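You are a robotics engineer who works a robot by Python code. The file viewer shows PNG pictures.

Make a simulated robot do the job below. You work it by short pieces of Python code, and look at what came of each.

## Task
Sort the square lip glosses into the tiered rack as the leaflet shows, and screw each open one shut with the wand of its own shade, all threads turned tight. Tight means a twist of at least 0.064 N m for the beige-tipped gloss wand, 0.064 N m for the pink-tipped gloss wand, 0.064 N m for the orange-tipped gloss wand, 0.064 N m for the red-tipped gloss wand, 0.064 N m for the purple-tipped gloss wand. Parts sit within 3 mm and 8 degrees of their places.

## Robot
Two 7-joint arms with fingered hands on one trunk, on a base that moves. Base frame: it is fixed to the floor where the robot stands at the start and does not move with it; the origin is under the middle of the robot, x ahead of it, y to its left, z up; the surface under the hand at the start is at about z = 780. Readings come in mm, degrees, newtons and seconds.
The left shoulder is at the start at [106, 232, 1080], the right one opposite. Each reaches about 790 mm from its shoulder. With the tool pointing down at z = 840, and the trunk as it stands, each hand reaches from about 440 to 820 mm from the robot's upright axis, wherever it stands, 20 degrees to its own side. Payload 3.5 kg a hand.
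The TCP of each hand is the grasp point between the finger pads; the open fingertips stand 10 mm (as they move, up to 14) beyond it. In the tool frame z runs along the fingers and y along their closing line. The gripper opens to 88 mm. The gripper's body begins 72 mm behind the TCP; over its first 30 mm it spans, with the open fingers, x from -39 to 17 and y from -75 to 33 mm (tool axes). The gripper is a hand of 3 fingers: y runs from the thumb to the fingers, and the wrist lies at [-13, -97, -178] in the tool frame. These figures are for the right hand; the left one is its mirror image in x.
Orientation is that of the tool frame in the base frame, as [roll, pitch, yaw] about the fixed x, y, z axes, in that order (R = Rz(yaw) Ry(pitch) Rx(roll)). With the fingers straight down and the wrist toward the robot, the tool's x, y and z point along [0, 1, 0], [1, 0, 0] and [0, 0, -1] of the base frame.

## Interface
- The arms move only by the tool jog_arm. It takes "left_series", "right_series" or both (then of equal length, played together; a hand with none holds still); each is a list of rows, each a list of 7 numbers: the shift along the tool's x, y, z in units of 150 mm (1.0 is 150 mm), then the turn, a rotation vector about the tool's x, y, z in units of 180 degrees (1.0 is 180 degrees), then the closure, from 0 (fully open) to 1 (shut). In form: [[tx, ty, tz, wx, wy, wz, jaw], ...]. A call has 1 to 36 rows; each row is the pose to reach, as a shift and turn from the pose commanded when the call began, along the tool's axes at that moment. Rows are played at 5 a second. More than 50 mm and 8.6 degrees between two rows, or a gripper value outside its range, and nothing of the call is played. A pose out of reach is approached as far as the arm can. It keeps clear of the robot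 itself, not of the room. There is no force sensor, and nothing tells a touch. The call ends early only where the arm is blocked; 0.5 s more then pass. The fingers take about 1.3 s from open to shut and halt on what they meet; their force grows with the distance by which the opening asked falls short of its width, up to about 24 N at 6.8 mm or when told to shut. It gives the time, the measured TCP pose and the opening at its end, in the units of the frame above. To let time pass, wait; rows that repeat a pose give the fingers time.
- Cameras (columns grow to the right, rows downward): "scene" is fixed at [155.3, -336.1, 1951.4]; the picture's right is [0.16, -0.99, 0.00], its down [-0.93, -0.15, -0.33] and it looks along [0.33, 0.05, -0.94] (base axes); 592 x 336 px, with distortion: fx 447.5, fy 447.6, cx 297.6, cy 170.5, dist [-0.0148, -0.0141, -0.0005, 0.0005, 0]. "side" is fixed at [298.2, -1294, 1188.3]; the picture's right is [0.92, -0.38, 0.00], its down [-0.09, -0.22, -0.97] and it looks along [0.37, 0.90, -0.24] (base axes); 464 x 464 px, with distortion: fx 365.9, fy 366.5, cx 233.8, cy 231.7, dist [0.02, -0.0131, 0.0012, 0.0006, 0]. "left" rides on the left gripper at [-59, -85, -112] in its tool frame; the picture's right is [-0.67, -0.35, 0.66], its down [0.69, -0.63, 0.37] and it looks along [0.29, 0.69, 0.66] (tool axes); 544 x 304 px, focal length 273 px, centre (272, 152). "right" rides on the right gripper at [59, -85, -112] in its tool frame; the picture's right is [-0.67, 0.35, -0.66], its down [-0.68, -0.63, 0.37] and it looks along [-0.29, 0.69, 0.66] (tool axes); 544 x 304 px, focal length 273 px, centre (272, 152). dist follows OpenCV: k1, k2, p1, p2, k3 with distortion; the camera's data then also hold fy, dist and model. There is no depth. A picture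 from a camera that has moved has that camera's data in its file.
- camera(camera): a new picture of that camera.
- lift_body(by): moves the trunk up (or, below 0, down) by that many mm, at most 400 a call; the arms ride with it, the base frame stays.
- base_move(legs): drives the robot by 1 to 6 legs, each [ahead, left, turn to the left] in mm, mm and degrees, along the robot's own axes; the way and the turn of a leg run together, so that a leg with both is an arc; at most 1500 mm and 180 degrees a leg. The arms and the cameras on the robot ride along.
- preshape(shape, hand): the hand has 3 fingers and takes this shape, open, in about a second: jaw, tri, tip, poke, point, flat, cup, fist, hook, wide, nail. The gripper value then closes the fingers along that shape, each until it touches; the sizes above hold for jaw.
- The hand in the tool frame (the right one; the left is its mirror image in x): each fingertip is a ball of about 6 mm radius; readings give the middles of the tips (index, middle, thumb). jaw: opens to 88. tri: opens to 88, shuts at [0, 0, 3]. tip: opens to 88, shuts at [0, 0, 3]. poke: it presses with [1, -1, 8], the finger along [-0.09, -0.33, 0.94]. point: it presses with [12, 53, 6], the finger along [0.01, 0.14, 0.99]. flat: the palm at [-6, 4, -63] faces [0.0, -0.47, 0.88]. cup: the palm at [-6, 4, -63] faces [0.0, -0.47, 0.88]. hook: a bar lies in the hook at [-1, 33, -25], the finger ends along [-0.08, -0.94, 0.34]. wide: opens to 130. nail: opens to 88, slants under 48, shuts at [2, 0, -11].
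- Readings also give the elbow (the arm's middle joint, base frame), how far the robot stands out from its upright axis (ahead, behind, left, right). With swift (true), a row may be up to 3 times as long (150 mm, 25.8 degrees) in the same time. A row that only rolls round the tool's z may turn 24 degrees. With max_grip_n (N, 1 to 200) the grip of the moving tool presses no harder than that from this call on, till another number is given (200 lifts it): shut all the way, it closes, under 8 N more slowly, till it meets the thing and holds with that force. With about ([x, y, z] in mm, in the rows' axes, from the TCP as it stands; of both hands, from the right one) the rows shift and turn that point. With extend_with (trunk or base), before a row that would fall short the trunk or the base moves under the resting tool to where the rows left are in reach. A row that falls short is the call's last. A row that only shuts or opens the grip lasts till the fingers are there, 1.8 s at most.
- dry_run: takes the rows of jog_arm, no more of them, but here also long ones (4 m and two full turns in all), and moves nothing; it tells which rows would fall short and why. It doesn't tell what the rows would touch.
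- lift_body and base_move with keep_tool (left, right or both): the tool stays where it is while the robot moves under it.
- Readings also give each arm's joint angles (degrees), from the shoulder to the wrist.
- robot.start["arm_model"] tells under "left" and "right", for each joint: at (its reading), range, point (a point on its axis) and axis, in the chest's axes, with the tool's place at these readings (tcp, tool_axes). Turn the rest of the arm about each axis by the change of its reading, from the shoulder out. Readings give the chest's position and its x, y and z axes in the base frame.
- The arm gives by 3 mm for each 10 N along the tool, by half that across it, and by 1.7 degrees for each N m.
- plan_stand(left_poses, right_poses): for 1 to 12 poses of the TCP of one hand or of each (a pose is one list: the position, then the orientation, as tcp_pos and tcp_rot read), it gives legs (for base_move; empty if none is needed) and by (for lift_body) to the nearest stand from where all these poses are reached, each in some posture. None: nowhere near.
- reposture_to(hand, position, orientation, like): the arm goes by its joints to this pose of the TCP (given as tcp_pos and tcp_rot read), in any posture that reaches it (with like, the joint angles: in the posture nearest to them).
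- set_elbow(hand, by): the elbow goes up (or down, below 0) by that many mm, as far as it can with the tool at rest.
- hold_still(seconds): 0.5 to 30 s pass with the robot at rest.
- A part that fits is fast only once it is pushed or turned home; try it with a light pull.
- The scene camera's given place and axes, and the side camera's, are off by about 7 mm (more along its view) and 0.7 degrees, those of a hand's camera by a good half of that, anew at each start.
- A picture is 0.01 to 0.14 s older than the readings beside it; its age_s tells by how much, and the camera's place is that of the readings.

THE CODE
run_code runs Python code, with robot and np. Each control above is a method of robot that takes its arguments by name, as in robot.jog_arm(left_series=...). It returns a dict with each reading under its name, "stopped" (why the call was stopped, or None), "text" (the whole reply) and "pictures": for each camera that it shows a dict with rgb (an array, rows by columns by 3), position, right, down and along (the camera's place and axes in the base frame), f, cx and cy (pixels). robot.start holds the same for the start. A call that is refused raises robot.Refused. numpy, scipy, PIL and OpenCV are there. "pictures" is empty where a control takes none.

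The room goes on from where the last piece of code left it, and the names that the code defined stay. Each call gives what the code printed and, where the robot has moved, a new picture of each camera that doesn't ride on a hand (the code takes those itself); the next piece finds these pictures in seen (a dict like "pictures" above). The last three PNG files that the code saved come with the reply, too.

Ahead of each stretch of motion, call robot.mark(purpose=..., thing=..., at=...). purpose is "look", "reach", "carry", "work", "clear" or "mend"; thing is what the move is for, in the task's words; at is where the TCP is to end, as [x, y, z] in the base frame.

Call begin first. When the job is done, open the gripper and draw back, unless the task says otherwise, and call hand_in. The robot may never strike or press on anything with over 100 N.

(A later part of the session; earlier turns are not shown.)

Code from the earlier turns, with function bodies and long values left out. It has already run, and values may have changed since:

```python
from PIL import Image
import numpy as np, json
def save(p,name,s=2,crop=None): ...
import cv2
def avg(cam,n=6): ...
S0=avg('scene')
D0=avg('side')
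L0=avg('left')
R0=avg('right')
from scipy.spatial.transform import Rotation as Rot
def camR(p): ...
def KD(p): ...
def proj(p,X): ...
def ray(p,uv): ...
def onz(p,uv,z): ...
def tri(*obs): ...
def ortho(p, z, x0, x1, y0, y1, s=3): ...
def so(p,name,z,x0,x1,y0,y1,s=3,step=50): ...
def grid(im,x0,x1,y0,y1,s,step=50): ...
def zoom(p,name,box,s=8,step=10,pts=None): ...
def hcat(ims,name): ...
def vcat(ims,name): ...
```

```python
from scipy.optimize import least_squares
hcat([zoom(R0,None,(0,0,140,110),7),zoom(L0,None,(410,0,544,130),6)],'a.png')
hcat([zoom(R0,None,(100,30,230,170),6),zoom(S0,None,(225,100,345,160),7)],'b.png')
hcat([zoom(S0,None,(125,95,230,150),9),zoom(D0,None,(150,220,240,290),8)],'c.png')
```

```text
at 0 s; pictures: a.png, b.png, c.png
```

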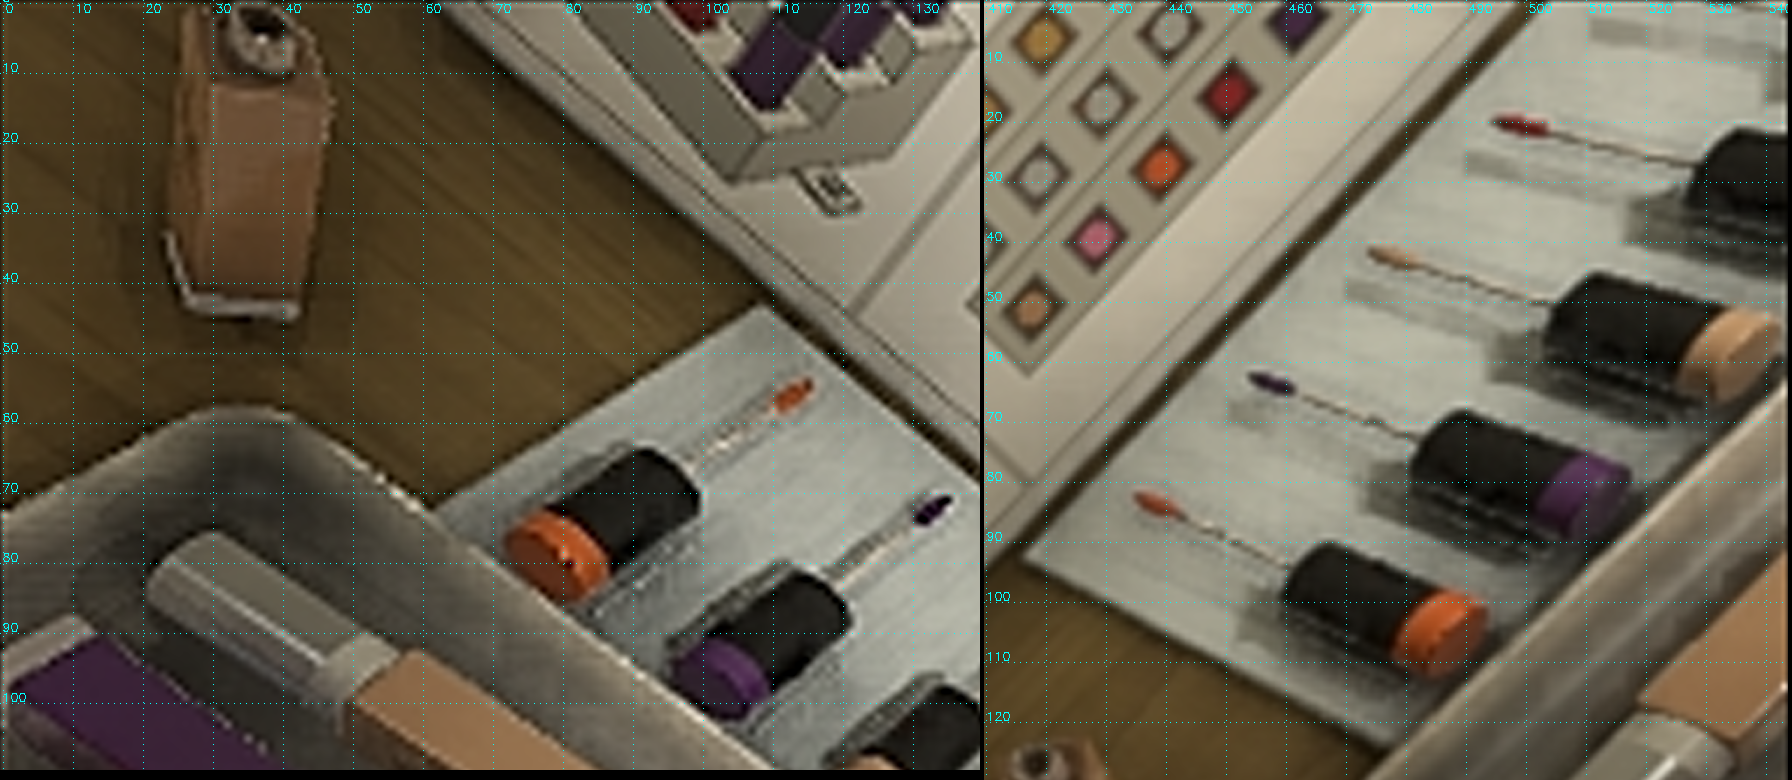

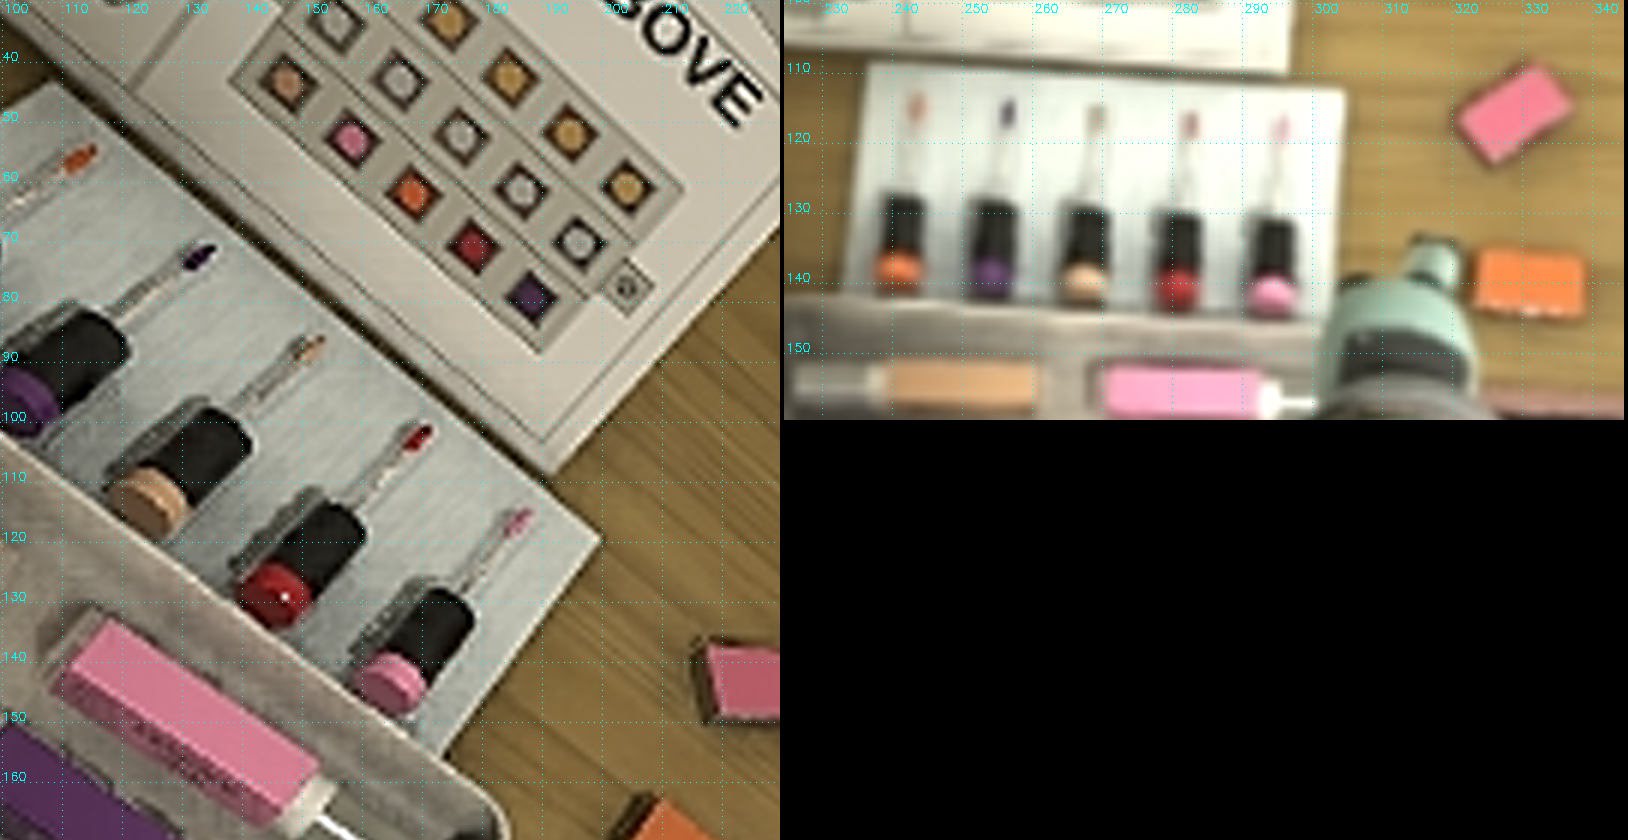

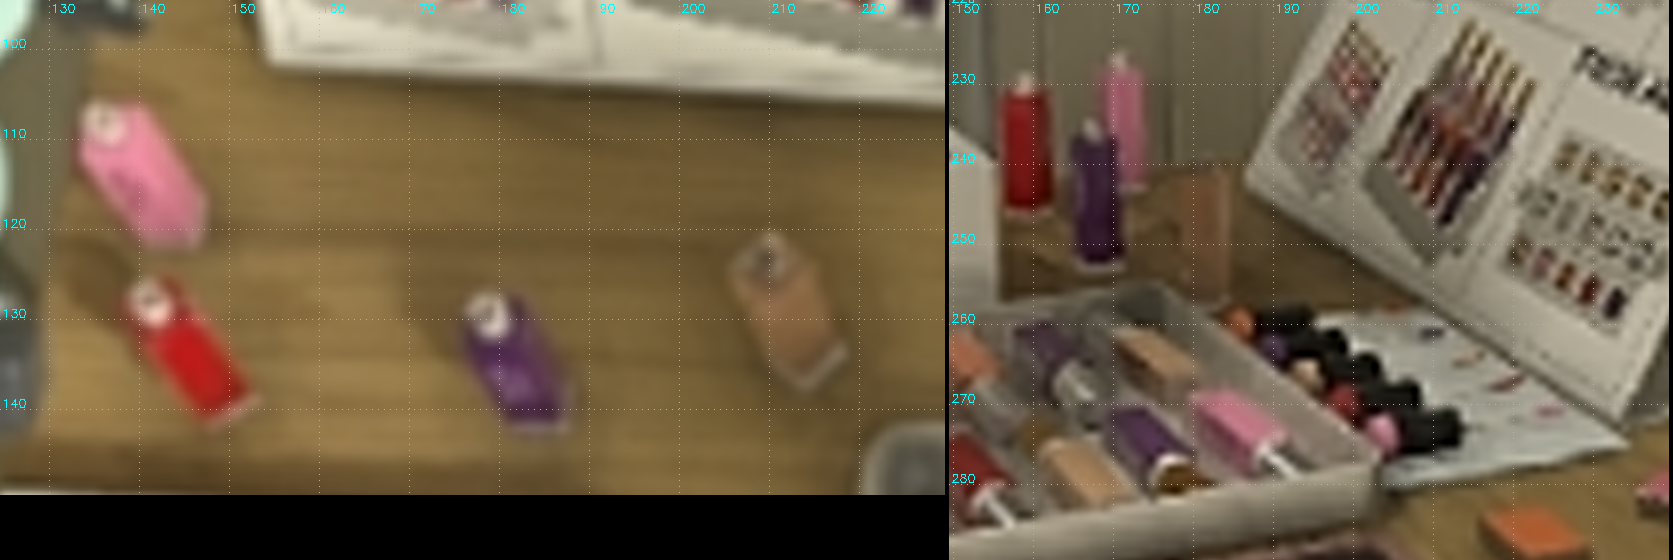

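```python
VIEWS={'S0':('scene',S0),'D0':('side',D0),'L0':('left',L0),'R0':('right',R0)}
OBS=[]
def ob(v,**k):
    for n,uv in k.items(): OBS.append((v,n,np.array(uv,float)))
ob('L0',nb=(418.3,126.8),nu=(386.0,184.0),nr=(332.8,239.0),npk=(299.8,219.3),mat_bl=(416.2,92.5),to=(438.5,83.8),tu=(457.6,63.4),tb=(477.3,42.9),tr=(499,20.6),
   f1=(417.4,51.0),f2=(428.4,39.3),f3=(439.2,27.5),f4=(450.2,15.3),f5=(461.7,3.0),lf_bl=(314,195.3),rk_br=(480,178.3),rk_fr=(522,206))
ob('R0',nb=(37.0,3.5),mat_bl=(108.3,43.1),mat_br=(199.6,119.5),to=(112.6,55.9),tu=(132.7,72.4),tb=(151.0,87.6),tr=(168.9,102.4),tp=(185.7,116.6),
   f1=(147.3,43.3),f2=(158.2,52.7),f3=(168.4,61.9),f4=(178.4,70.9),f5=(188.4,79.5),lf_br=(191.3,108.6))
ob('S0',nb=(209.6,123.2),nu=(178.3,128.7),nr=(140.9,127.5),npk=(136.0,107.6),mat_bl=(237,108.3),mat_br=(304.6,112.7),to=(243.5,114.9),tu=(256.4,115.7),tb=(269.3,116.5),tr=(282.5,117.4),tp=(295.7,118.2),
   lf_bl=(154.9,101.5),lf_br=(296.2,109.8),rk_br=(200.3,154.3),rk_bl=(124.5,149.4),no=(480.6,68.6),f1=(252.2,95.7),f2=(260.0,96.0),f3=(267.5,96.4),f4=(275.2,96.8),f5=(283.0,97.2))
ob('D0',nu=(167.2,234.7),nr=(159.0,228.9),npk=(170.6,226.4),mat_br=(234.6,274.9),tu=(209.8,261.2),tr=(219,271.5-4.2),tp=(224.5,270.9),lf_br=(233.3,272.2),lf_bl=(186.3,242.8),rk_br=(155.3,239.4),rk_bl=(140.3,228.2),no=(401.8,306.3))
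ZK={'mat_bl':781,'mat_br':781}
CORR={c:np.zeros(6) for c in ['scene','side','left','right']}
PRI={'scene':[.012]*3+[7,7,12],'side':[.012]*3+[7,7,12],'left':[.007]*3+[3,3,4],'right':[.007]*3+[3,3,4]}
def fix(cam,p,c=None):
    c=CORR[cam] if c is None else c
    R=camR(p); R2=R@Rot.from_rotvec(c[:3]).as_matrix()
    q=dict(p); q['position']=np.array(p['position'],float)+R@c[3:]; q['right'],q['down'],q['along']=R2.T
    return q
PTS={}
def BA(verbose=True):
    names=sorted({n for v,n,uv in OBS if sum(1 for o in OBS if o[1]==n)>1})
    cams=list(CORR)
    X0=[tri(*[(fix(*VIEWS[v]),uv) for v,m,uv in OBS if m==n])[0] for n in names]
    x0=np.concatenate([CORR[c] for c in cams]+X0)
    idx={n:i for i,n in enumerate(names)}
    byv={v:[(idx[n],uv) for w,n,uv in OBS if w==v and n in idx] for v in VIEWS}
    def res(x,lab=False):
        X=x[24:].reshape(-1,3); r=[];
        for v,l in byv.items():
            if not l: continue
            cam,p=VIEWS[v]; k=cams.index(cam); q=fix(cam,p,x[6*k:6*k+6])
            e=proj(q,X[[i for i,_ in l]])-np.array([u for _,u in l]); r.append(e.ravel()/0.4)
            if lab: print(v,'rms',np.sqrt((e**2).mean()).round(2),[(names[i],ee.round(1).tolist()) for (i,_),ee in zip(l,e) if np.abs(ee).max()>0.8])
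        for k,c in enumerate(cams): r.append(x[6*k:6*k+6]/np.array(PRI[c]))
        for n,z in ZK.items():
            if n in idx: r.append([(X[idx[n],2]-z)/4])
        return np.concatenate(r)
    s=least_squares(res,x0,loss='soft_l1',f_scale=2,x_scale='jac')
    for k,c in enumerate(cams): CORR[c]=s.x[6*k:6*k+6]
    for n in names: PTS[n]=s.x[24:].reshape(-1,3)[idx[n]]
    if verbose:
        res(s.x,True)
        for c in cams: print(c,np.degrees(CORR[c][:3]),CORR[c][3:])
        for n in names: print(n,PTS[n])
BA()
V=lambda v:fix(*VIEWS[v])
z=PTS['rk_br'][2]
for c in [[(481,192.5),(501.8,206.8),(484.7,221),(466,206.5)],[(451,219),(469.5,234.3),(453.3,248.5),(436.8,233)],[(423,244.6),(439,260.3),(424.3,272.8),(409.3,257.3)],[(396,267.7),(410.3,284.7),(396.3,297),(383.7,280)]]:
    P=np.array([onz(V('L0'),u,z) for u in c]);print(P.mean(0),np.linalg.norm(P-np.roll(P,1,0),axis=1))
for u in [(139.8,227.9),(130,228.8),(119.5,235.5),(108.8,242.3),(120,256.3),(131,248.3)]:
    print(u,[onz(V('D0'),u,zz) for zz in (815,838,860)])
```

```text
S0 rms 0.14 []
D0 rms 0.13 []
L0 rms 0.09 []
R0 rms 0.07 []
scene [-0.05  0.37 -0.02] [  0.73   0.96 -10.09]
side [ 0.59  0.54 -0.29] [1.25 0.09 0.51]
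left [-0.25  0.14  0.01] [ 1.24 -0.21  2.5 ]
right [ 0.03 -0.11 -0.01] [-0.61 -0.31 -1.32]
f1 [ 752.96 -114.67  818.91]
f2 [ 755.02 -137.01  818.96]
f3 [ 757.22 -158.87  818.66]
f4 [ 759.72 -180.99  818.19]
f5 [ 762.3  -203.31  817.58]
lf_bl [706.78 172.45 781.88]
lf_br [ 747.33 -243.93  781.28]
mat_bl [722.73 -71.81 782.02]
mat_br [ 741.5  -269.68  781.66]
nb [633.91 -23.04 850.84]
no [ 931.75 -752.71  847.28]
npk [644.66 186.79 855.11]
nr [588.58 156.88 854.87]
nu [600.95  55.62 853.9 ]
rk_bl [518.73 180.85 858.79]
rk_br [538.78 -19.94 857.65]
tb [ 707.74 -171.9   792.25]
to [700.11 -97.29 792.69]
tp [ 714.95 -247.79  791.42]
tr [ 710.63 -210.02  792.87]
tu [ 704.3  -135.06  792.25]
[516.1   -0.82 857.65] [20.01 20.81 20.28 20.08]
[512.15  38.77 857.65] [20.68 20.82 21.07 20.06]
[508.37  78.   857.65] [20.43 20.23 20.04 19.79]
[504.74 117.44 857.65] [20.08 20.75 20.57 19.95]
(139.8, 227.9) [array([547.19, 384.59, 815.  ]), array([531.93, 281.11, 838.  ]), array([517.32, 182.13, 860.  ])]
(130, 228.8) [array([503.15, 381.92, 815.  ]), array([490.6, 278.6, 838. ]), array([478.59, 179.77, 860.  ])]
(119.5, 235.5) [array([445.22, 268.92, 815.  ]), array([436.24, 172.57, 838.  ]), array([427.64,  80.41, 860.  ])]
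(108.8, 242.3) [array([394.47, 170.3 , 815.  ]), array([388.62,  80.03, 838.  ]), array([383.02,  -6.32, 860.  ])]
(120, 256.3) [array([413.91, -36.74, 815.  ]), array([ 406.86, -114.25,  838.  ]), array([ 400.12, -188.39,  860.  ])]
(131, 248.3) [array([462.45,  51.14, 815.  ]), array([452.41, -31.79, 838.  ]), array([ 442.8 , -111.11,  860.  ])]
at 0 s; pictures: none, as the robot has not moved
```

```python
AM=robot.start['arm_model']; ST=dict(robot.start)
def T_(p,R): 
    T=np.eye(4);T[:3,:3]=R;T[:3,3]=p;return T
def orth(M):
    u,s,vt=np.linalg.svd(M);return u@vt
def rpy(r): return Rot.from_euler('xyz',r,degrees=True).as_matrix()
def torpy(R): return Rot.from_matrix(R).as_euler('xyz',degrees=True)
def rv(v): return Rot.from_rotvec(np.radians(v)).as_matrix()
Rz=lambda a:rv([0,0,a]);Rx=lambda a:rv([a,0,0]);Ry=lambda a:rv([0,a,0])
def tcp(h,s=None):
    s=s or ST; return T_(s[h+'_tcp_pos'],rpy(s[h+'_tcp_rot']))
def chest(s=None):
    s=s or ST; return T_(s['chest position'],orth(np.array(s['chest axes']).T))
ARM={h:dict(at=np.array(AM[h]['at']),rg=np.array(AM[h]['range']),pt=np.array(AM[h]['point']),ax=np.array([np.array(a)/np.linalg.norm(a) for a in AM[h]['axis']]),T0=T_(AM[h]['tcp'],orth(np.array(AM[h]['tool_axes']).T))) for h in AM}
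def rod(a,t):
    K=np.array([[0,-a[2],a[1]],[a[2],0,-a[0]],[-a[1],a[0],0]]);return np.eye(3)+np.sin(t)*K+(1-np.cos(t))*K@K
def fk(h,q,C):
    A=ARM[h];T=C.copy();P=[];AX=[]
    for i in range(7):
        P.append(T[:3,:3]@A['pt'][i]+T[:3,3]);AX.append(T[:3,:3]@A['ax'][i])
        R=rod(A['ax'][i],np.radians(q[i]-A['at'][i]));T=T@T_(A['pt'][i]-R@A['pt'][i],R)
    return T@A['T0'],np.array(P),np.array(AX)
def ik(h,Tt,q0,C,it=60,center=0.15):
    A=ARM[h];q=np.array(q0,float);lo=A['rg'][:,0]+2;hi=A['rg'][:,1]-2;mid=(lo+hi)/2;hw=(hi-lo)/2
    for k in range(it):
        T,P,AX=fk(h,q,C)
        e=np.concatenate([Tt[:3,3]-T[:3,3],200*Rot.from_matrix(Tt[:3,:3]@T[:3,:3].T).as_rotvec()])
        J=np.concatenate([np.cross(AX,T[:3,3]-P),200*AX],1).T
        Ji=J.T@np.linalg.inv(J@J.T+25*np.eye(6))
        dq=np.degrees(Ji@e)
        if k<it-8:
            g=-((q-mid)/hw)**7*hw*center
            dq+=(np.eye(7)-np.linalg.pinv(J)@J)@g
        elif np.linalg.norm(e)<0.2: break
        m=np.abs(dq).max()
        if m>15:dq*=15/m
        q=np.clip(q+dq,lo,hi)
    T,P,AX=fk(h,q,C)
    e=np.concatenate([Tt[:3,3]-T[:3,3],200*Rot.from_matrix(Tt[:3,:3]@T[:3,:3].T).as_rotvec()])
    return q,np.linalg.norm(e),P
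for h in ARM: print(fk(h,ARM[h]['at'],chest())[:2],tcp(h))
RD=np.array([[0,1,0],[1,0,0],[0,0,-1.]]).T
print(robot.plan_stand(right_poses=[[932,-753,835,180,0,90]]))
print(robot.plan_stand(left_poses=[[415,150,845,180,0,95],[645,187,835,180,0,120],[430,-10,845,180,0,95]]))
```

```text
(array([[  -0.  ,    1.  ,    0.  ,  514.54],
       [   1.  ,    0.  ,   -0.  ,   85.38],
       [  -0.  ,    0.  ,   -1.  , 1090.94],
       [   0.  ,    0.  ,    0.  ,    1.  ]]), array([[  81.28,  172.91, 1058.76],
       [ 105.55,  232.19, 1079.69],
       [ 178.82,  278.87, 1104.71],
       [ 360.85,  363.71, 1174.75],
       [ 396.43,  282.97, 1212.51],
       [ 417.16,   98.03, 1268.58],
       [ 450.4 ,   98.06, 1224.68]])) [[   0.     1.    -0.   519.5]
 [   1.    -0.     0.    84.9]
 [   0.    -0.    -1.  1087.4]
 [   0.     0.     0.     1. ]]
(array([[   0.  ,    1.  ,    0.  ,  458.38],
       [   1.  ,   -0.  ,   -0.  , -315.73],
       [  -0.  ,    0.  ,   -1.  , 1100.58],
       [   0.  ,    0.  ,    0.  ,    1.  ]]), array([[  81.35, -173.09, 1058.75],
       [ 103.38, -236.1 , 1067.87],
       [ 121.58, -322.52, 1087.12],
       [ 185.86, -515.67, 1148.97],
       [ 252.73, -469.21, 1199.65],
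       [ 361.21, -328.28, 1278.25],
       [ 394.36, -328.34, 1234.38]])) [[   0.     1.    -0.   463.4]
 [   1.    -0.     0.  -317.3]
 [   0.    -0.    -1.  1097.9]
 [   0.     0.     0.     1. ]]
{'stopped': None, 'text': 'legs: [[300.0, -375.0, 0.0]]\nby: 0.0', 'legs': [[300.0, -375.0, 0.0]], 'by': 0.0, 'pictures': {}}
{'stopped': None, 'text': 'legs: []\nby: 0.0', 'legs': [], 'by': 0.0, 'pictures': {}}
at 0 s; pictures: scene, side
```

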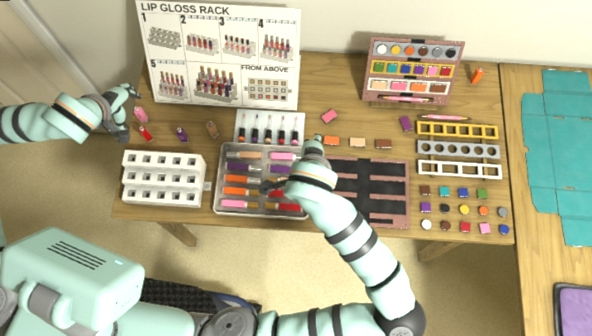

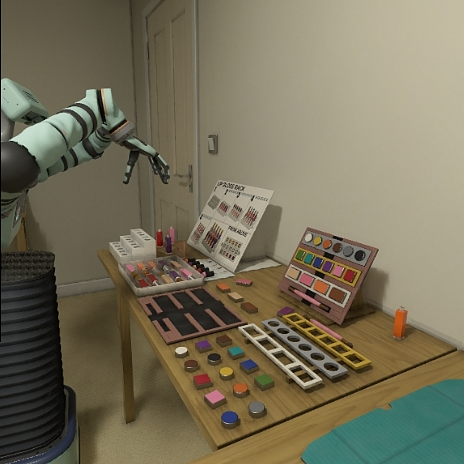

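```python
hcat([zoom(D0,None,(0,60,150,464),2.5,20),zoom(D0,None,(260,210,464,400),5,20)],'a.png')
zoom(S0,'b.png',(340,20,592,336),3.5,20)
for u in [(55,255),(58,300),(62,380),(76,400),(78,450)]:
    o,d=ray(V('D0'),u)
    dist=abs(np.cross(d[:2]/np.linalg.norm(d[:2]),-o[:2])) if False else abs(d[0]*o[1]-d[1]*o[0])/np.linalg.norm(d[:2])
    t=-(o[:2]@d[:2])/(d[:2]@d[:2]);print(u,dist,o+t*d)
for u in [(514,243),(505,64),(111,217),(520,250),(527,335)]: print(u,onz(V('S0'),u,780))
print(tri((V('S0'),(464.5,41.5)),(V('D0'),(378.5,249.5))),tri((V('S0'),(371,37.5)),(V('D0'),(307,227))))
```

```text
(55, 255) 213.47113331726317 [213.01  14.09 828.23]
(58, 300) 207.95971648439811 [207.45  14.6  668.7 ]
(62, 380) 193.56474042929273 [192.93  15.7  363.36]
(76, 400) 232.00447062459082 [231.69  12.03 272.18]
(78, 450) 221.66074839210503 [221.26  13.25  57.44]
(514, 243) [ 453.27 -880.02  780.  ]
(505, 64) [1008.06 -852.17  780.  ]
(111, 217) [348.81 197.81 780.  ]
(520, 250) [ 436.93 -896.01  780.  ]
(527, 335) [ 224.33 -914.22  780.  ]
(array([ 934.44, -668.43,  953.28]), [0.1, 0.1]) (array([ 903.59, -420.27,  957.13]), [1.1, 1.1])
at 0 s; pictures: a.png, b.png
```

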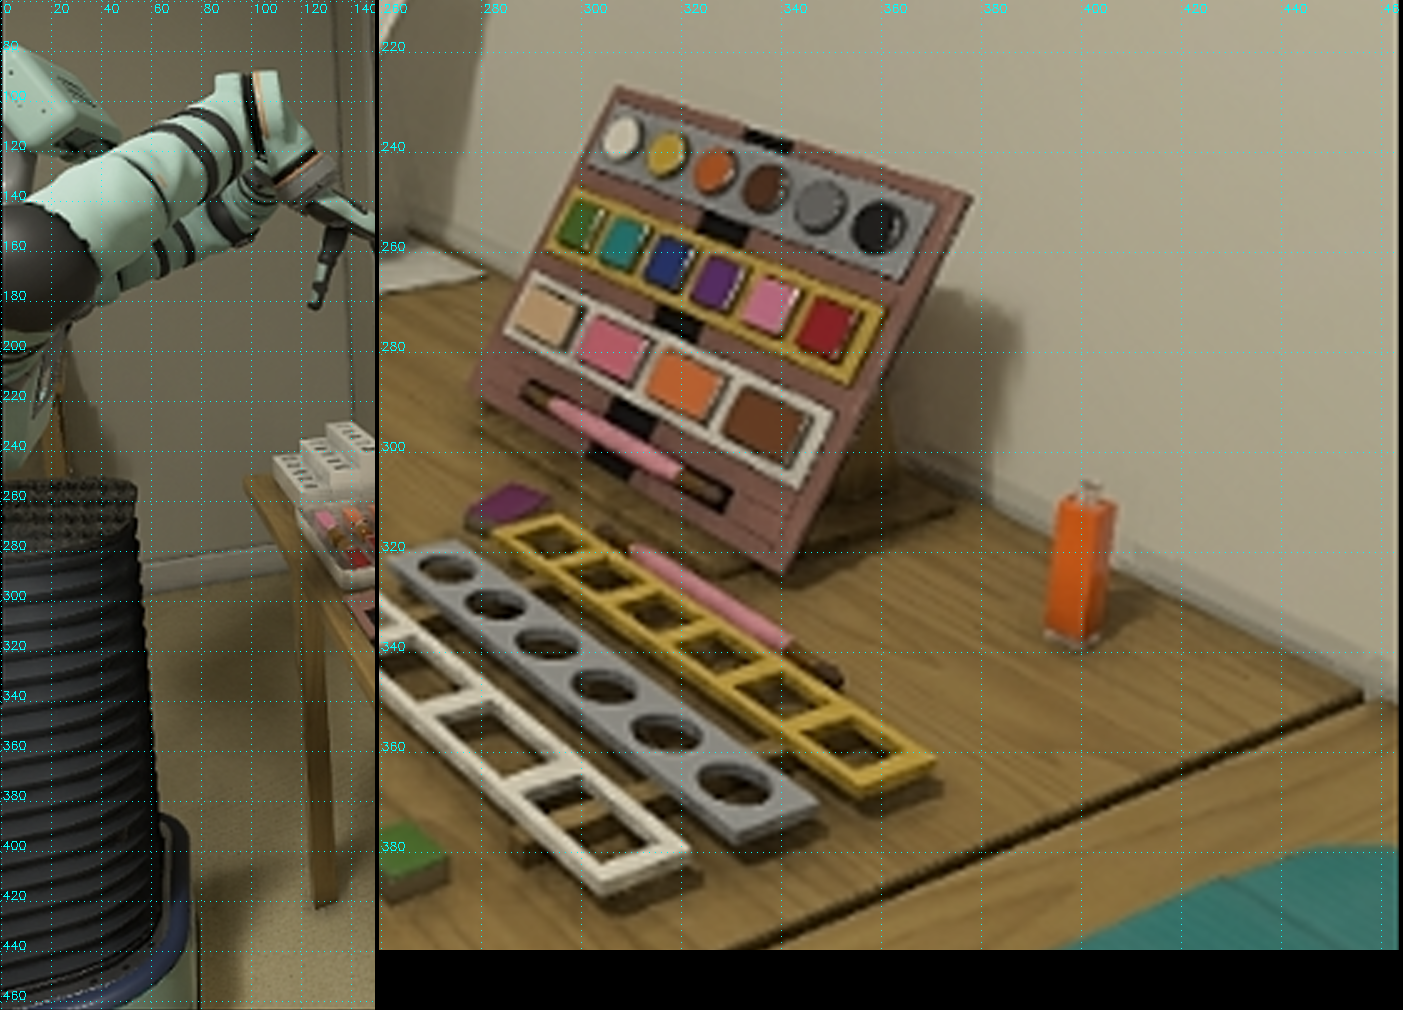

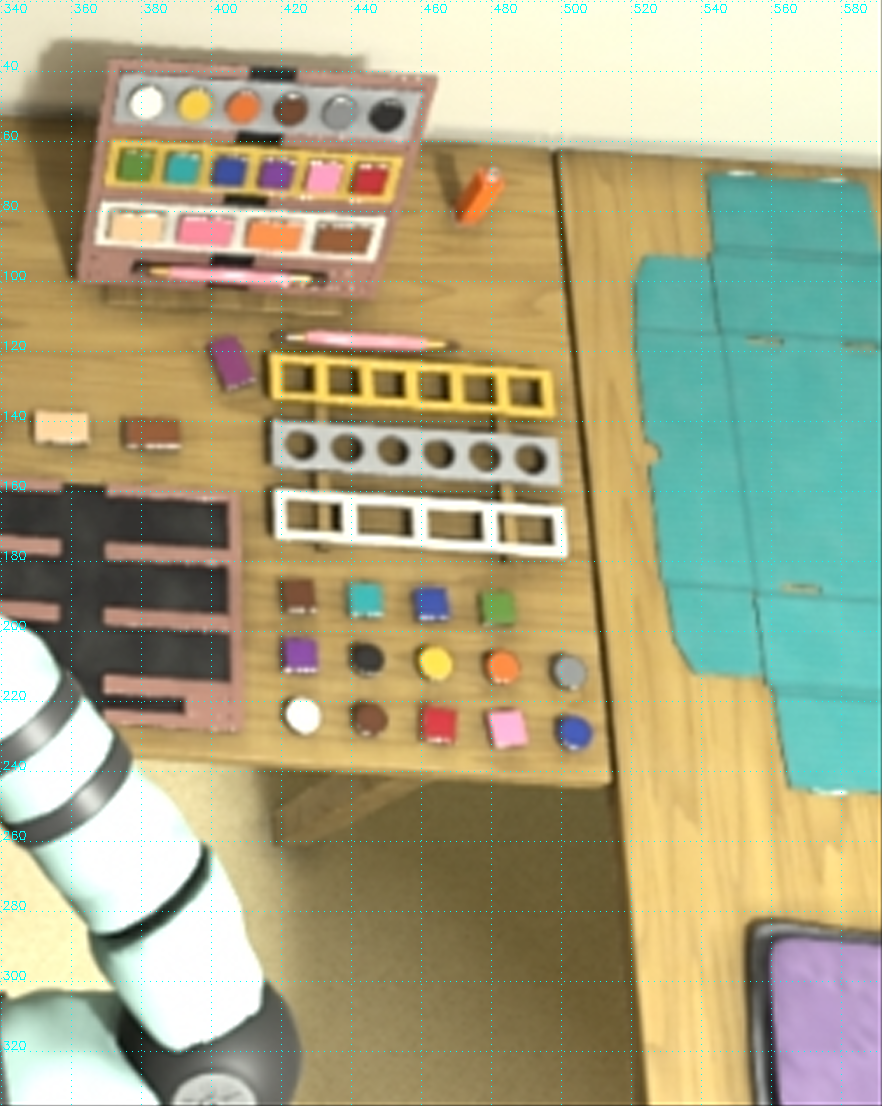

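```python
so(V('S0'),'a.png',825,-150,450,-400,400,1.5)
so(V('S0'),'b.png',280,-150,450,-400,400,1.5)
C0=chest(); B0=T_([0.9,-0.8,0],Rz(0.2))
def Cat(x,y,a): return T_([x,y,0],Rz(a))@np.linalg.inv(B0)@C0
def down(yaw): return Rz(yaw)@RD
for b in [(168,-540,7),(150,-540,7),(168,-560,7)]:
    q,e,P=ik('right',T_([932,-753,832],down(9)),ARM['right']['at'],Cat(*b)); print(b,q,e,P[3],np.linalg.norm(P[5]-P[1]))
# screwing range of the left hand
for bx in (-20,-60,-100):
  for y in (160,0):
    out=[]
    for sg in (1,-1):
        q=ik('left',T_([425,y,875],down(0)),ARM['left']['at'],Cat(bx,0,5))[0]
        for a in range(0,220,10):
            q,e,P=ik('left',T_([425,y,875],down(sg*a)),q,Cat(bx,0,5),it=30)
            if e>1:break
        out.append((sg*a,q.round()))
    print(bx,y,out)
```

```text
(168, -540, 7) [ 72.09  45.07 -34.2   56.5   71.8  -73.84  36.41] 6.716433569286035e-09 [ 566.6  -869.66  981.47] 544.5366977919814
(150, -540, 7) [ 75.92  41.54 -33.59  46.67  71.16 -71.11  30.21] 5.9618890921742375e-06 [ 559.4  -846.86  990.43] 561.9652636760782
(168, -560, 7) [ 73.15  43.48 -35.53  56.73  70.64 -74.27  39.03] 7.743909265370682e-07 [ 570.27 -880.22  981.64] 544.0715844240091
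-20 160 [(50, array([ 145.,   36., -130.,  124.,  108.,  -76.,  170.])), (-160, array([  93.,   50.,  -73.,   89.,  162., -120.,  -64.]))]
-20 0 [(80, array([ 153.,   -1., -133.,   84.,  162.,  -85.,  170.])), (-170, array([  96.,   20.,  -66.,   69.,  162., -130.,  -55.]))]
-60 160 [(90, array([ 148.,   18., -144.,   97.,  152.,  -76.,  170.])), (-150, array([  89.,   46.,  -64.,   78.,  162., -126.,  -57.]))]
-60 0 [(80, array([ 146.,   -1., -133.,   75.,  162.,  -91.,  170.])), (-170, array([  98.,   14.,  -63.,   52.,  162., -142.,  -56.]))]
-100 160 [(90, array([ 141.,   20., -141.,   87.,  150.,  -85.,  170.])), (-150, array([  91.,   38.,  -62.,   62.,  162., -135.,  -57.]))]
-100 0 [(80, array([ 139.,   -0., -131.,   63.,  161., -100.,  170.])), (-170, array([ 103.,    0.,  -49.,   20.,  162., -162.,  -56.]))]
at 0 s; pictures: a.png, b.png
```

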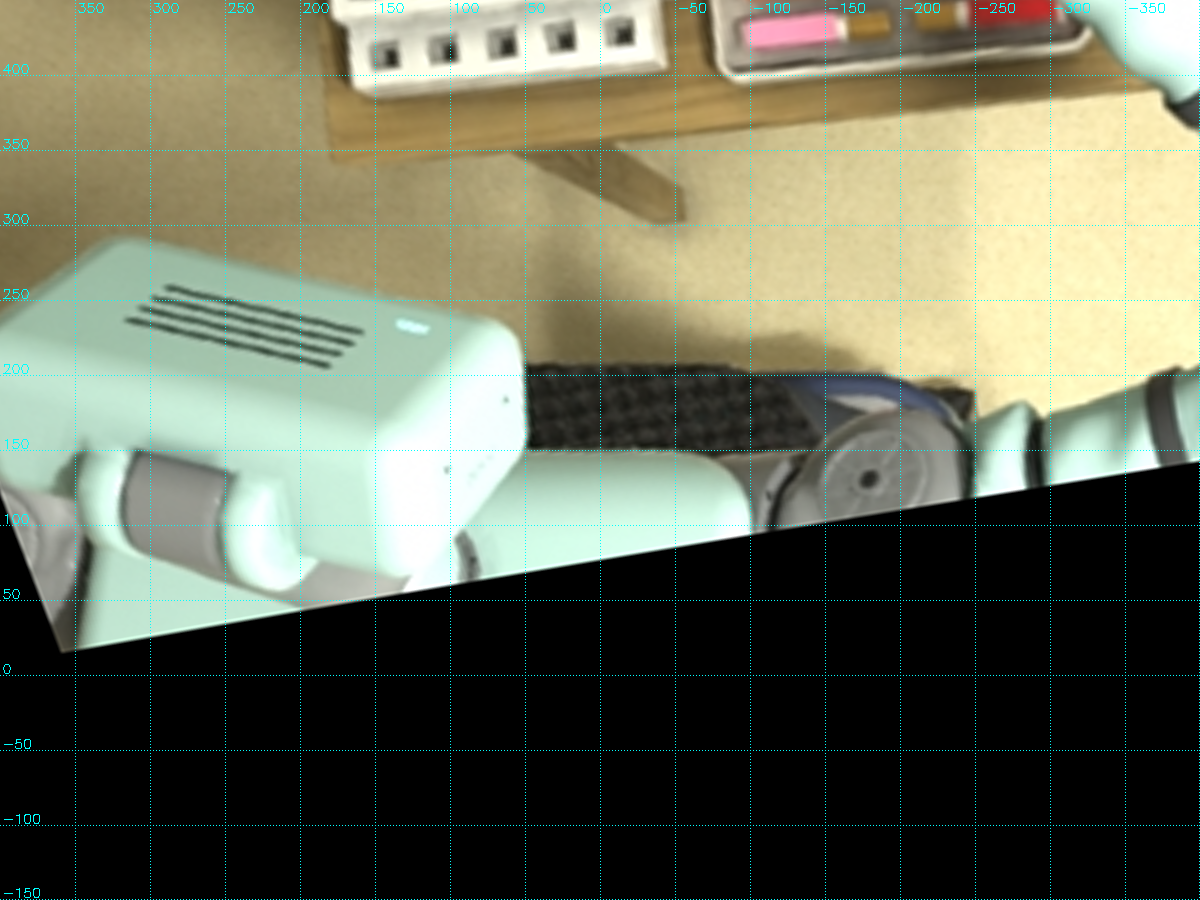

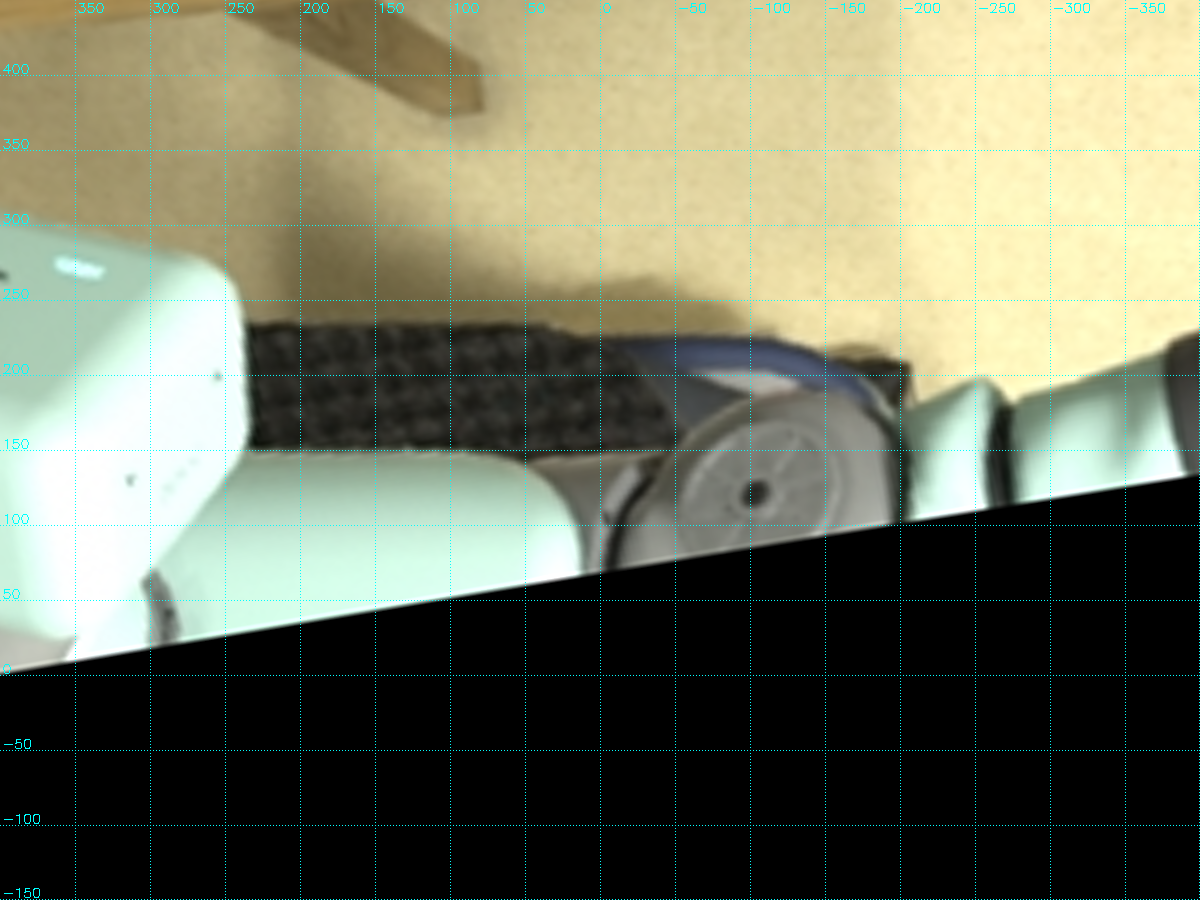

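```python
from scipy.spatial.transform import Slerp
from scipy.interpolate import CubicSpline
JAW={'left':0.0,'right':0.0}
def upd(r,show=True):
    global ST
    ST={**ST,**{k:v for k,v in r.items() if k!='pictures'}}
    if show:
        print('t',r.get('t'),'stopped',r.get('stopped'))
        for h in('left','right'): print(h,ST[h+'_tcp_pos'],ST[h+'_tcp_rot'],'w',ST[h+'_grip_width'],'q',ST[h+'_joint angles'])
    return r
def cl(w): return float(np.clip(1-w/88,0,1))
def row(T0,T,j):
    D=np.linalg.inv(T0)@T
    return [float(v) for v in list(D[:3,3]/150)+list(Rot.from_matrix(D[:3,:3]).as_rotvec()/np.pi)+[j]]
def dense(Ts,js,blend=25,n=1.0):
    # polyline through poses, fine samples, corners rounded by smoothing
    P=[];Q=[];J=[]
    for a,b,ja,jb in zip(Ts[:-1],Ts[1:],js[:-1],js[1:]):
        r=Rot.from_matrix(a[:3,:3].T@b[:3,:3]).as_rotvec()
        m=max(2,int(max(np.linalg.norm(b[:3,3]-a[:3,3]),np.degrees(np.linalg.norm(r))*5.5)/n))
        for s in np.arange(m)/m:
            P.append(a[:3,3]*(1-s)+b[:3,3]*s);Q.append(a[:3,:3]@Rot.from_rotvec(r*s).as_matrix());J.append(ja*(1-s)+jb*s)
    P.append(Ts[-1][:3,3]);Q.append(Ts[-1][:3,:3]);J.append(js[-1])
    P=np.array(P);Q=np.array(Q);J=np.array(J);N=len(P);P2=P.copy();Q2=Q.copy()
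    for i in range(N):
        k=int(min(blend/n,i,N-1-i))
        if k>0: P2[i]=P[i-k:i+k+1].mean(0);Q2[i]=orth(Q[i-k:i+k+1].mean(0))
    return P2,Q2,J
def sample(Ts,js,vmax=44,v0=14,v1=7,blend=25,N=None):
    P,Q,J=dense(Ts,js,blend)
    ds=np.maximum(np.linalg.norm(np.diff(P,axis=0),axis=1),np.degrees(Rot.from_matrix(np.einsum('nji,njk->nik',Q[:-1],Q[1:])).magnitude())*5.5)+1e-6
    s=np.concatenate([[0],np.cumsum(ds)]);sm=(s[1:]+s[:-1])/2;acc=12
    v=np.minimum(vmax,np.minimum(np.sqrt(v0**2+2*acc*sm),np.sqrt(v1**2+2*acc*.6*(s[-1]-sm))))
    t=np.concatenate([[0],np.cumsum(ds/v)]);n=max(1,int(np.ceil(t[-1])))
    if N: n=max(n,N)
    out=[]
    for tk in np.arange(1,n+1)/n*t[-1]:
        f=np.interp(tk,t,np.arange(len(t)));i=min(int(f),len(t)-2);a=f-i
        out.append((T_(P[i]*(1-a)+P[i+1]*a,orth(Q[i]*(1-a)+Q[i+1]*a)),J[i]*(1-a)+J[i+1]*a))
    return out
def plan(h,wps,**k):
    Ts=[tcp(h)];js=[JAW[h]]
    for w in wps:
        if isinstance(w,tuple): Ts.append(w[0]);js.append(w[1])
        else: Ts.append(w);js.append(js[-1])
    return sample(Ts,js,**k)
def play(seq,dry=False,show=True,**kw):
    n=max(len(s) for s in seq.values())
    seq={h:s+[s[-1]]*(n-len(s)) for h,s in seq.items()}
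    base={h:tcp(h) for h in seq}
    nch=-(-n//36);sz=-(-n//nch)
    if dry:
        idx=np.unique(np.linspace(0,n-1,min(n,36)).round().astype(int))
        r=robot.dry_run(**{h+'_series':[row(base[h],*seq[h][i]) for i in idx] for h in seq});print(n,'rows;',r['text']);return r
    for c in range(0,n,sz):
        a={h+'_series':[row(base[h],T,j) for T,j in seq[h][c:c+sz]] for h in seq}
        r=upd(robot.jog_arm(**a,**kw),False)
        for h in seq: base[h],JAW[h]=seq[h][min(c+sz,n)-1]
        if r['stopped']: print('STOPPED',r['stopped']);break
    if show:
        for h in seq:
            T=tcp(h);G=seq[h][-1][0]
            print(h,'t',ST['t'],'n',n,'pos',T[:3,3],'err',T[:3,3]-G[:3,3],np.degrees(Rot.from_matrix(T[:3,:3]@G[:3,:3].T).as_rotvec()),'w',ST[h+'_grip_width'],'q',np.round(ST[h+'_joint angles']),'elb',np.round(ST[h+'_elbow']))
    return r
def move(dry=False,kw={},left=None,right=None,**k):
    return play({h:plan(h,w,**k) for h,w in(('left',left),('right',right)) if w},dry,**kw)
def snap(name,cam,n=4):
    ps=[robot.camera(camera=cam)['pictures'][cam] for i in range(n)]
    p=dict(ps[-1]); p['rgb']=np.mean([q['rgb'].astype(float) for q in ps],0).round().astype(np.uint8)
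    p['st']=dict(ST); VIEWS[name]=(cam,p); return fix(cam,p)
for v in VIEWS: VIEWS[v][1]['st']=dict(ST)
robot.mark(purpose='reach',thing='orange open gloss',at=[932,-753,835])
r=upd(robot.base_move(legs=[[135,-549,7]]))
print(r['text'])
save(snap('R1','right'),'r.png');save(snap('L1','left'),'l.png')
```

```text
t 3.3 stopped None
left [673.8, -388.6, 1088.2] [-179.8, 0.0, 96.8] w 87.9 q [112.1, 56.4, -56.8, 109.0, 119.9, -123.7, 117.8]
right [665.4, -792.6, 1097.4] [-180.0, -0.1, 96.8] w 87.5 q [75.3, 98.5, -21.7, 119.6, 127.6, -108.6, 81.4]
t: 3.3
left_tcp_pos: [673.8, -388.6, 1088.2]
left_tcp_rot: [-179.8, 0.0, 96.8]
left_grip_width: 87.9
left_shape: jaw
left_fingertips: [[-4.9, 49.0, 1.5], [9.0, 49.6, 2.4], [0.4, -49.4, 0.8]]
left_joint angles: [112.1, 56.4, -56.8, 109.0, 119.9, -123.7, 117.8]
left_elbow: [484.4, -129.9, 1173.5]
right_tcp_pos: [665.4, -792.6, 1097.4]
right_tcp_rot: [-180.0, -0.1, 96.8]
right_grip_width: 87.5
right_shape: jaw
right_fingertips: [[5.0, 50.3, 3.1], [-9.5, 49.9, 2.4], [-0.5, -50.0, 1.3]]
right_joint angles: [75.3, 98.5, -21.7, 119.6, 127.6, -108.6, 81.4]
right_elbow: [415.0, -1022.9, 1150.2]
trunk travel left (down, up): [-150.0, 304.0]
robot x, y, heading: [169.4, -533.5, 6.7]
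stands out: [582.0, 248.0, 430.0, 582.0]
chest position: [215.3, -528.7, 1066.8]
chest axes: [[0.9627, 0.1149, -0.2448], [-0.1185, 0.9929, -0.0003], [0.2431, 0.0293, 0.9696]]
at 3 s; pictures: scene, side, r.png, l.png
```

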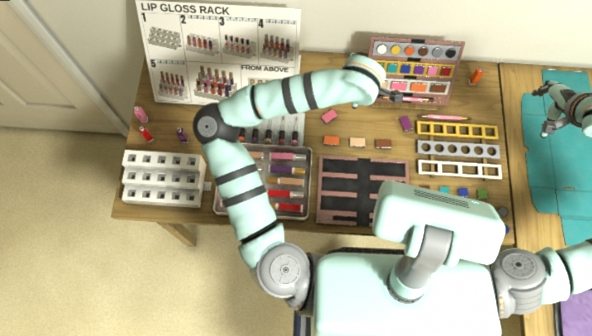

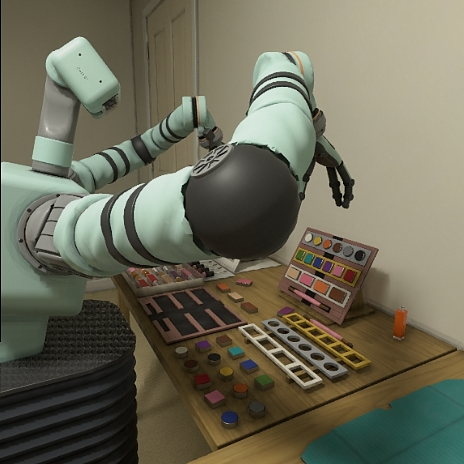

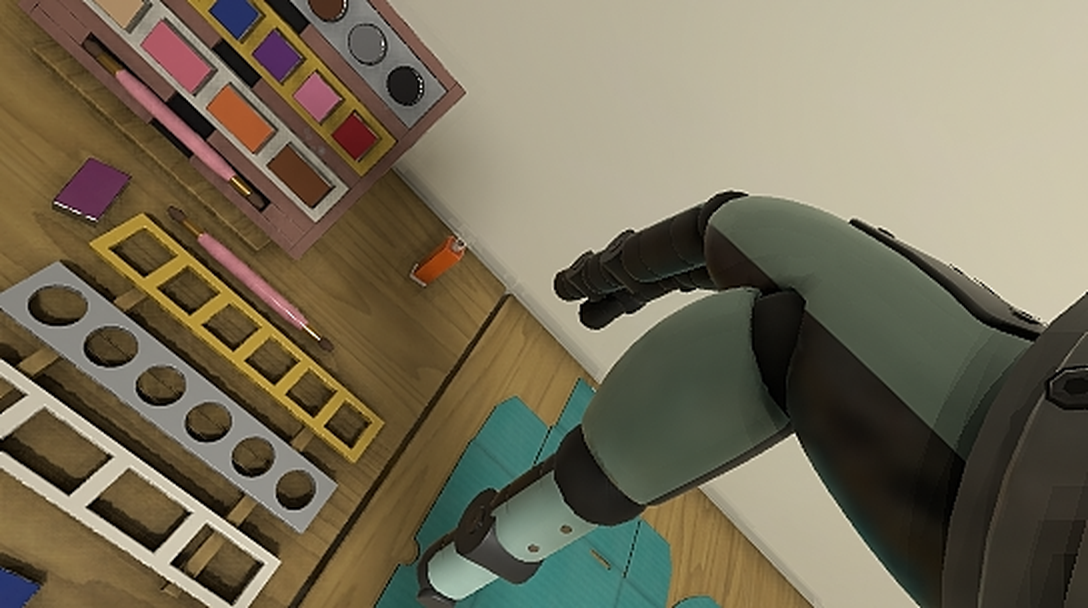

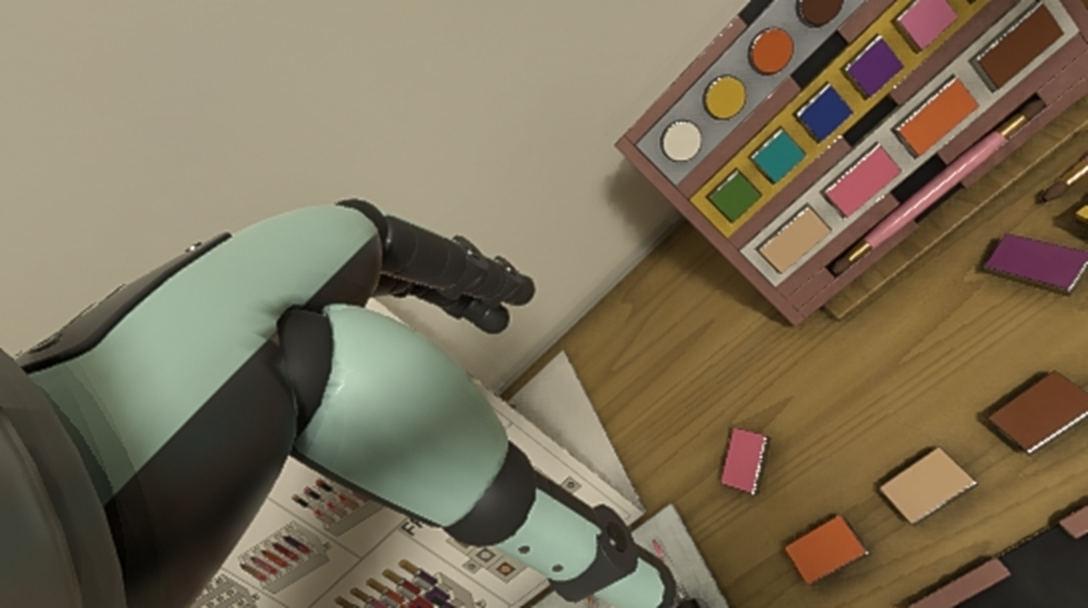

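```python
def blob(p,uv,r=20,tol=None,up=4):
    rgb=p['rgb'];u,v=uv;x0,y0=int(u-r),int(v-r)
    im=zoom(rgb,None,(x0,y0,x0+2*r,y0+2*r),up,0).astype(float)
    cu,cv_=int((u-x0)*up+(up-1)/2),int((v-y0)*up+(up-1)/2)
    c=np.median(im[cv_-3:cv_+4,cu-3:cu+4].reshape(-1,3),0)
    m=(np.linalg.norm(im-c,axis=2)<(tol or 40)).astype(np.uint8)
    n,lab=cv2.connectedComponents(m);m=lab==lab[cv_,cu]
    ys,xs=np.nonzero(m);return ((xs.mean()-(up-1)/2)/up+x0,(ys.mean()-(up-1)/2)/up+y0),m.sum()/up**2
def obb(v,r=20,tol=40,**k):
    for n,uv in k.items():
        c,a=blob(VIEWS[v][1],uv,r,tol);print(v,n,np.round(c,1),round(a));OBS.append((v,n,np.array(c)))
obb('R1',25,40,p_pk=(89,28),p_or=(120,58),p_br=(150,88),p_pu=(139,28),p_pk2=(158,48),p_rd=(177,68),p_bk=(202,42))
obb('L1',25,35,p_be=(397,119),p_pk=(431,90),p_or=(468,58),p_br=(510,23),p_pu=(437,33),p_wh=(340,70),p_ye=(362,48),p_o2=(386,25),p_gr=(367,97),t_or=(413,274),t_be=(463,242),t_pk=(372,230))
obb('S0',12,50,p_pk=(398,86),p_or=(418,87),p_br=(438,88),p_pu=(418.5,69.5),p_rd=(446,71),p_bk=(450,52),p_ye=(395,49),p_o2=(409,50),p_gr=(378,66),t_or=(331,140),t_be=(357,141),t_pk=(329,116))
obb('D0',12,35,p_be=(293,272),p_pk=(306,279),p_or=(320,287),p_br=(336,295),p_pu=(327,266),p_pk2=(338,270),p_rd=(349,275),p_bk=(358,255),p_wh=(308,237),p_ye=(317,240),p_o2=(326,244))
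obb('R0',20,40,t_or=(214,174),t_be=(244,196),t_pk=(226,144))
BA()
zoom(VIEWS['R1'][1],'a.png',(195,105,245,155),16)
```

```text
R1 p_pk [87.5 28.1] 549
R1 p_or [119.3  59. ] 479
R1 p_br [149.3  87.4] 481
R1 p_pu [138.2  27.5] 302
R1 p_pk2 [157.9  48.1] 287
R1 p_rd [176.9  68.1] 302
R1 p_bk [201.8  42.5] 255
L1 p_be [398.4 119.4] 576
L1 p_pk [431.6  90.7] 563
L1 p_or [469.1  58.4] 632
L1 p_br [509.8  23.1] 770
L1 p_pu [437.2  33.4] 398
L1 p_wh [340.6  70.2] 264
L1 p_ye [362.6  48.5] 279
L1 p_o2 [385.8  25.1] 307
L1 p_gr [367.5  97.9] 338
L1 t_or [412.1 274.3] 707
L1 t_be [463.  242.3] 871
L1 t_pk [371.  229.4] 436
S0 p_pk [398.7  85.9] 108
S0 p_or [417.8  87.1] 96
S0 p_br [437.3  88.1] 97
S0 p_pu [418.7  69.5] 55
S0 p_rd [445.4  71.4] 56
S0 p_bk [450.   53.1] 53
S0 p_ye [395.2  49.8] 47
S0 p_o2 [409.1  50.6] 46
S0 p_gr [378.1  66.9] 82
S0 t_or [331.3 139.7] 114
S0 t_be [357.2 141.6] 114
S0 t_pk [329.  115.6] 98
D0 p_be [293.1 273.1] 121
D0 p_pk [305.7 279.1] 95
D0 p_or [320.1 286.3] 107
D0 p_br [336.9 294.7] 160
D0 p_pu [326.8 266.1] 53
D0 p_pk2 [337.4 270.5] 67
D0 p_rd [348.7 275. ] 78
D0 p_bk [358.9 255. ] 71
D0 p_wh [307.9 237. ] 36
D0 p_ye [316.6 240.2] 31
D0 p_o2 [326.2 243.4] 37
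R0 t_or [215.5 174. ] 229
R0 t_be [244.5 196.4] 195
R0 t_pk [227.1 143.5] 183
S0 rms 0.15 []
D0 rms 0.13 []
L0 rms 0.1 []
R0 rms 0.1 []
R1 rms 0.2 []
L1 rms 0.13 []
scene [ 0.01  0.42 -0.16] [ 0.12  2.09 -9.69]
side [ 0.47  0.49 -0.5 ] [ 1.92 -2.57  2.7 ]
left [-0.21  0.04 -0.16] [2.65 0.9  2.41]
right [-0.02 -0.15 -0.15] [ 0.13 -1.27 -1.15]
f1 [ 753.05 -114.65  818.68]
f2 [ 755.16 -136.99  818.75]
f3 [ 757.4  -158.84  818.47]
f4 [ 759.95 -180.95  818.02]
f5 [ 762.58 -203.28  817.43]
lf_bl [706.53 172.49 780.77]
lf_br [ 747.37 -244.    781.72]
mat_bl [722.74 -71.88 781.77]
mat_br [ 741.6  -269.74  782.13]
nb [633.66 -23.23 850.73]
no [ 931.9  -751.64  849.84]
npk [644.28 186.9  853.71]
nr [588.16 156.8  853.43]
nu [600.6   55.4  852.89]
p_be [ 833.52 -468.09  843.36]
p_bk [ 905.93 -636.84  935.99]
p_br [ 850.77 -633.99  842.96]
p_gr [ 862.79 -455.42  887.17]
p_o2 [ 893.52 -526.17  937.68]
p_or [ 843.9  -578.1   843.99]
p_pk [ 838.17 -522.45  844.18]
p_pk2 [ 874.04 -602.85  890.29]
p_pu [ 870.85 -565.92  890.22]
p_rd [ 877.23 -640.17  890.55]
p_wh [ 886.27 -452.44  938.12]
p_ye [ 889.57 -489.2   937.85]
rk_bl [518.42 180.81 857.1 ]
rk_br [538.51 -20.29 856.78]
t_be [ 674.25 -432.26  788.46]
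t_or [ 667.57 -359.08  787.92]
t_pk [ 742.3  -341.03  787.68]
tb [ 707.96 -171.97  792.04]
to [700.15 -97.37 792.46]
tp [ 715.05 -247.89  791.83]
tr [ 710.83 -210.02  792.85]
tu [ 704.38 -135.12  792.1 ]
at 3 s; pictures: a.png
```

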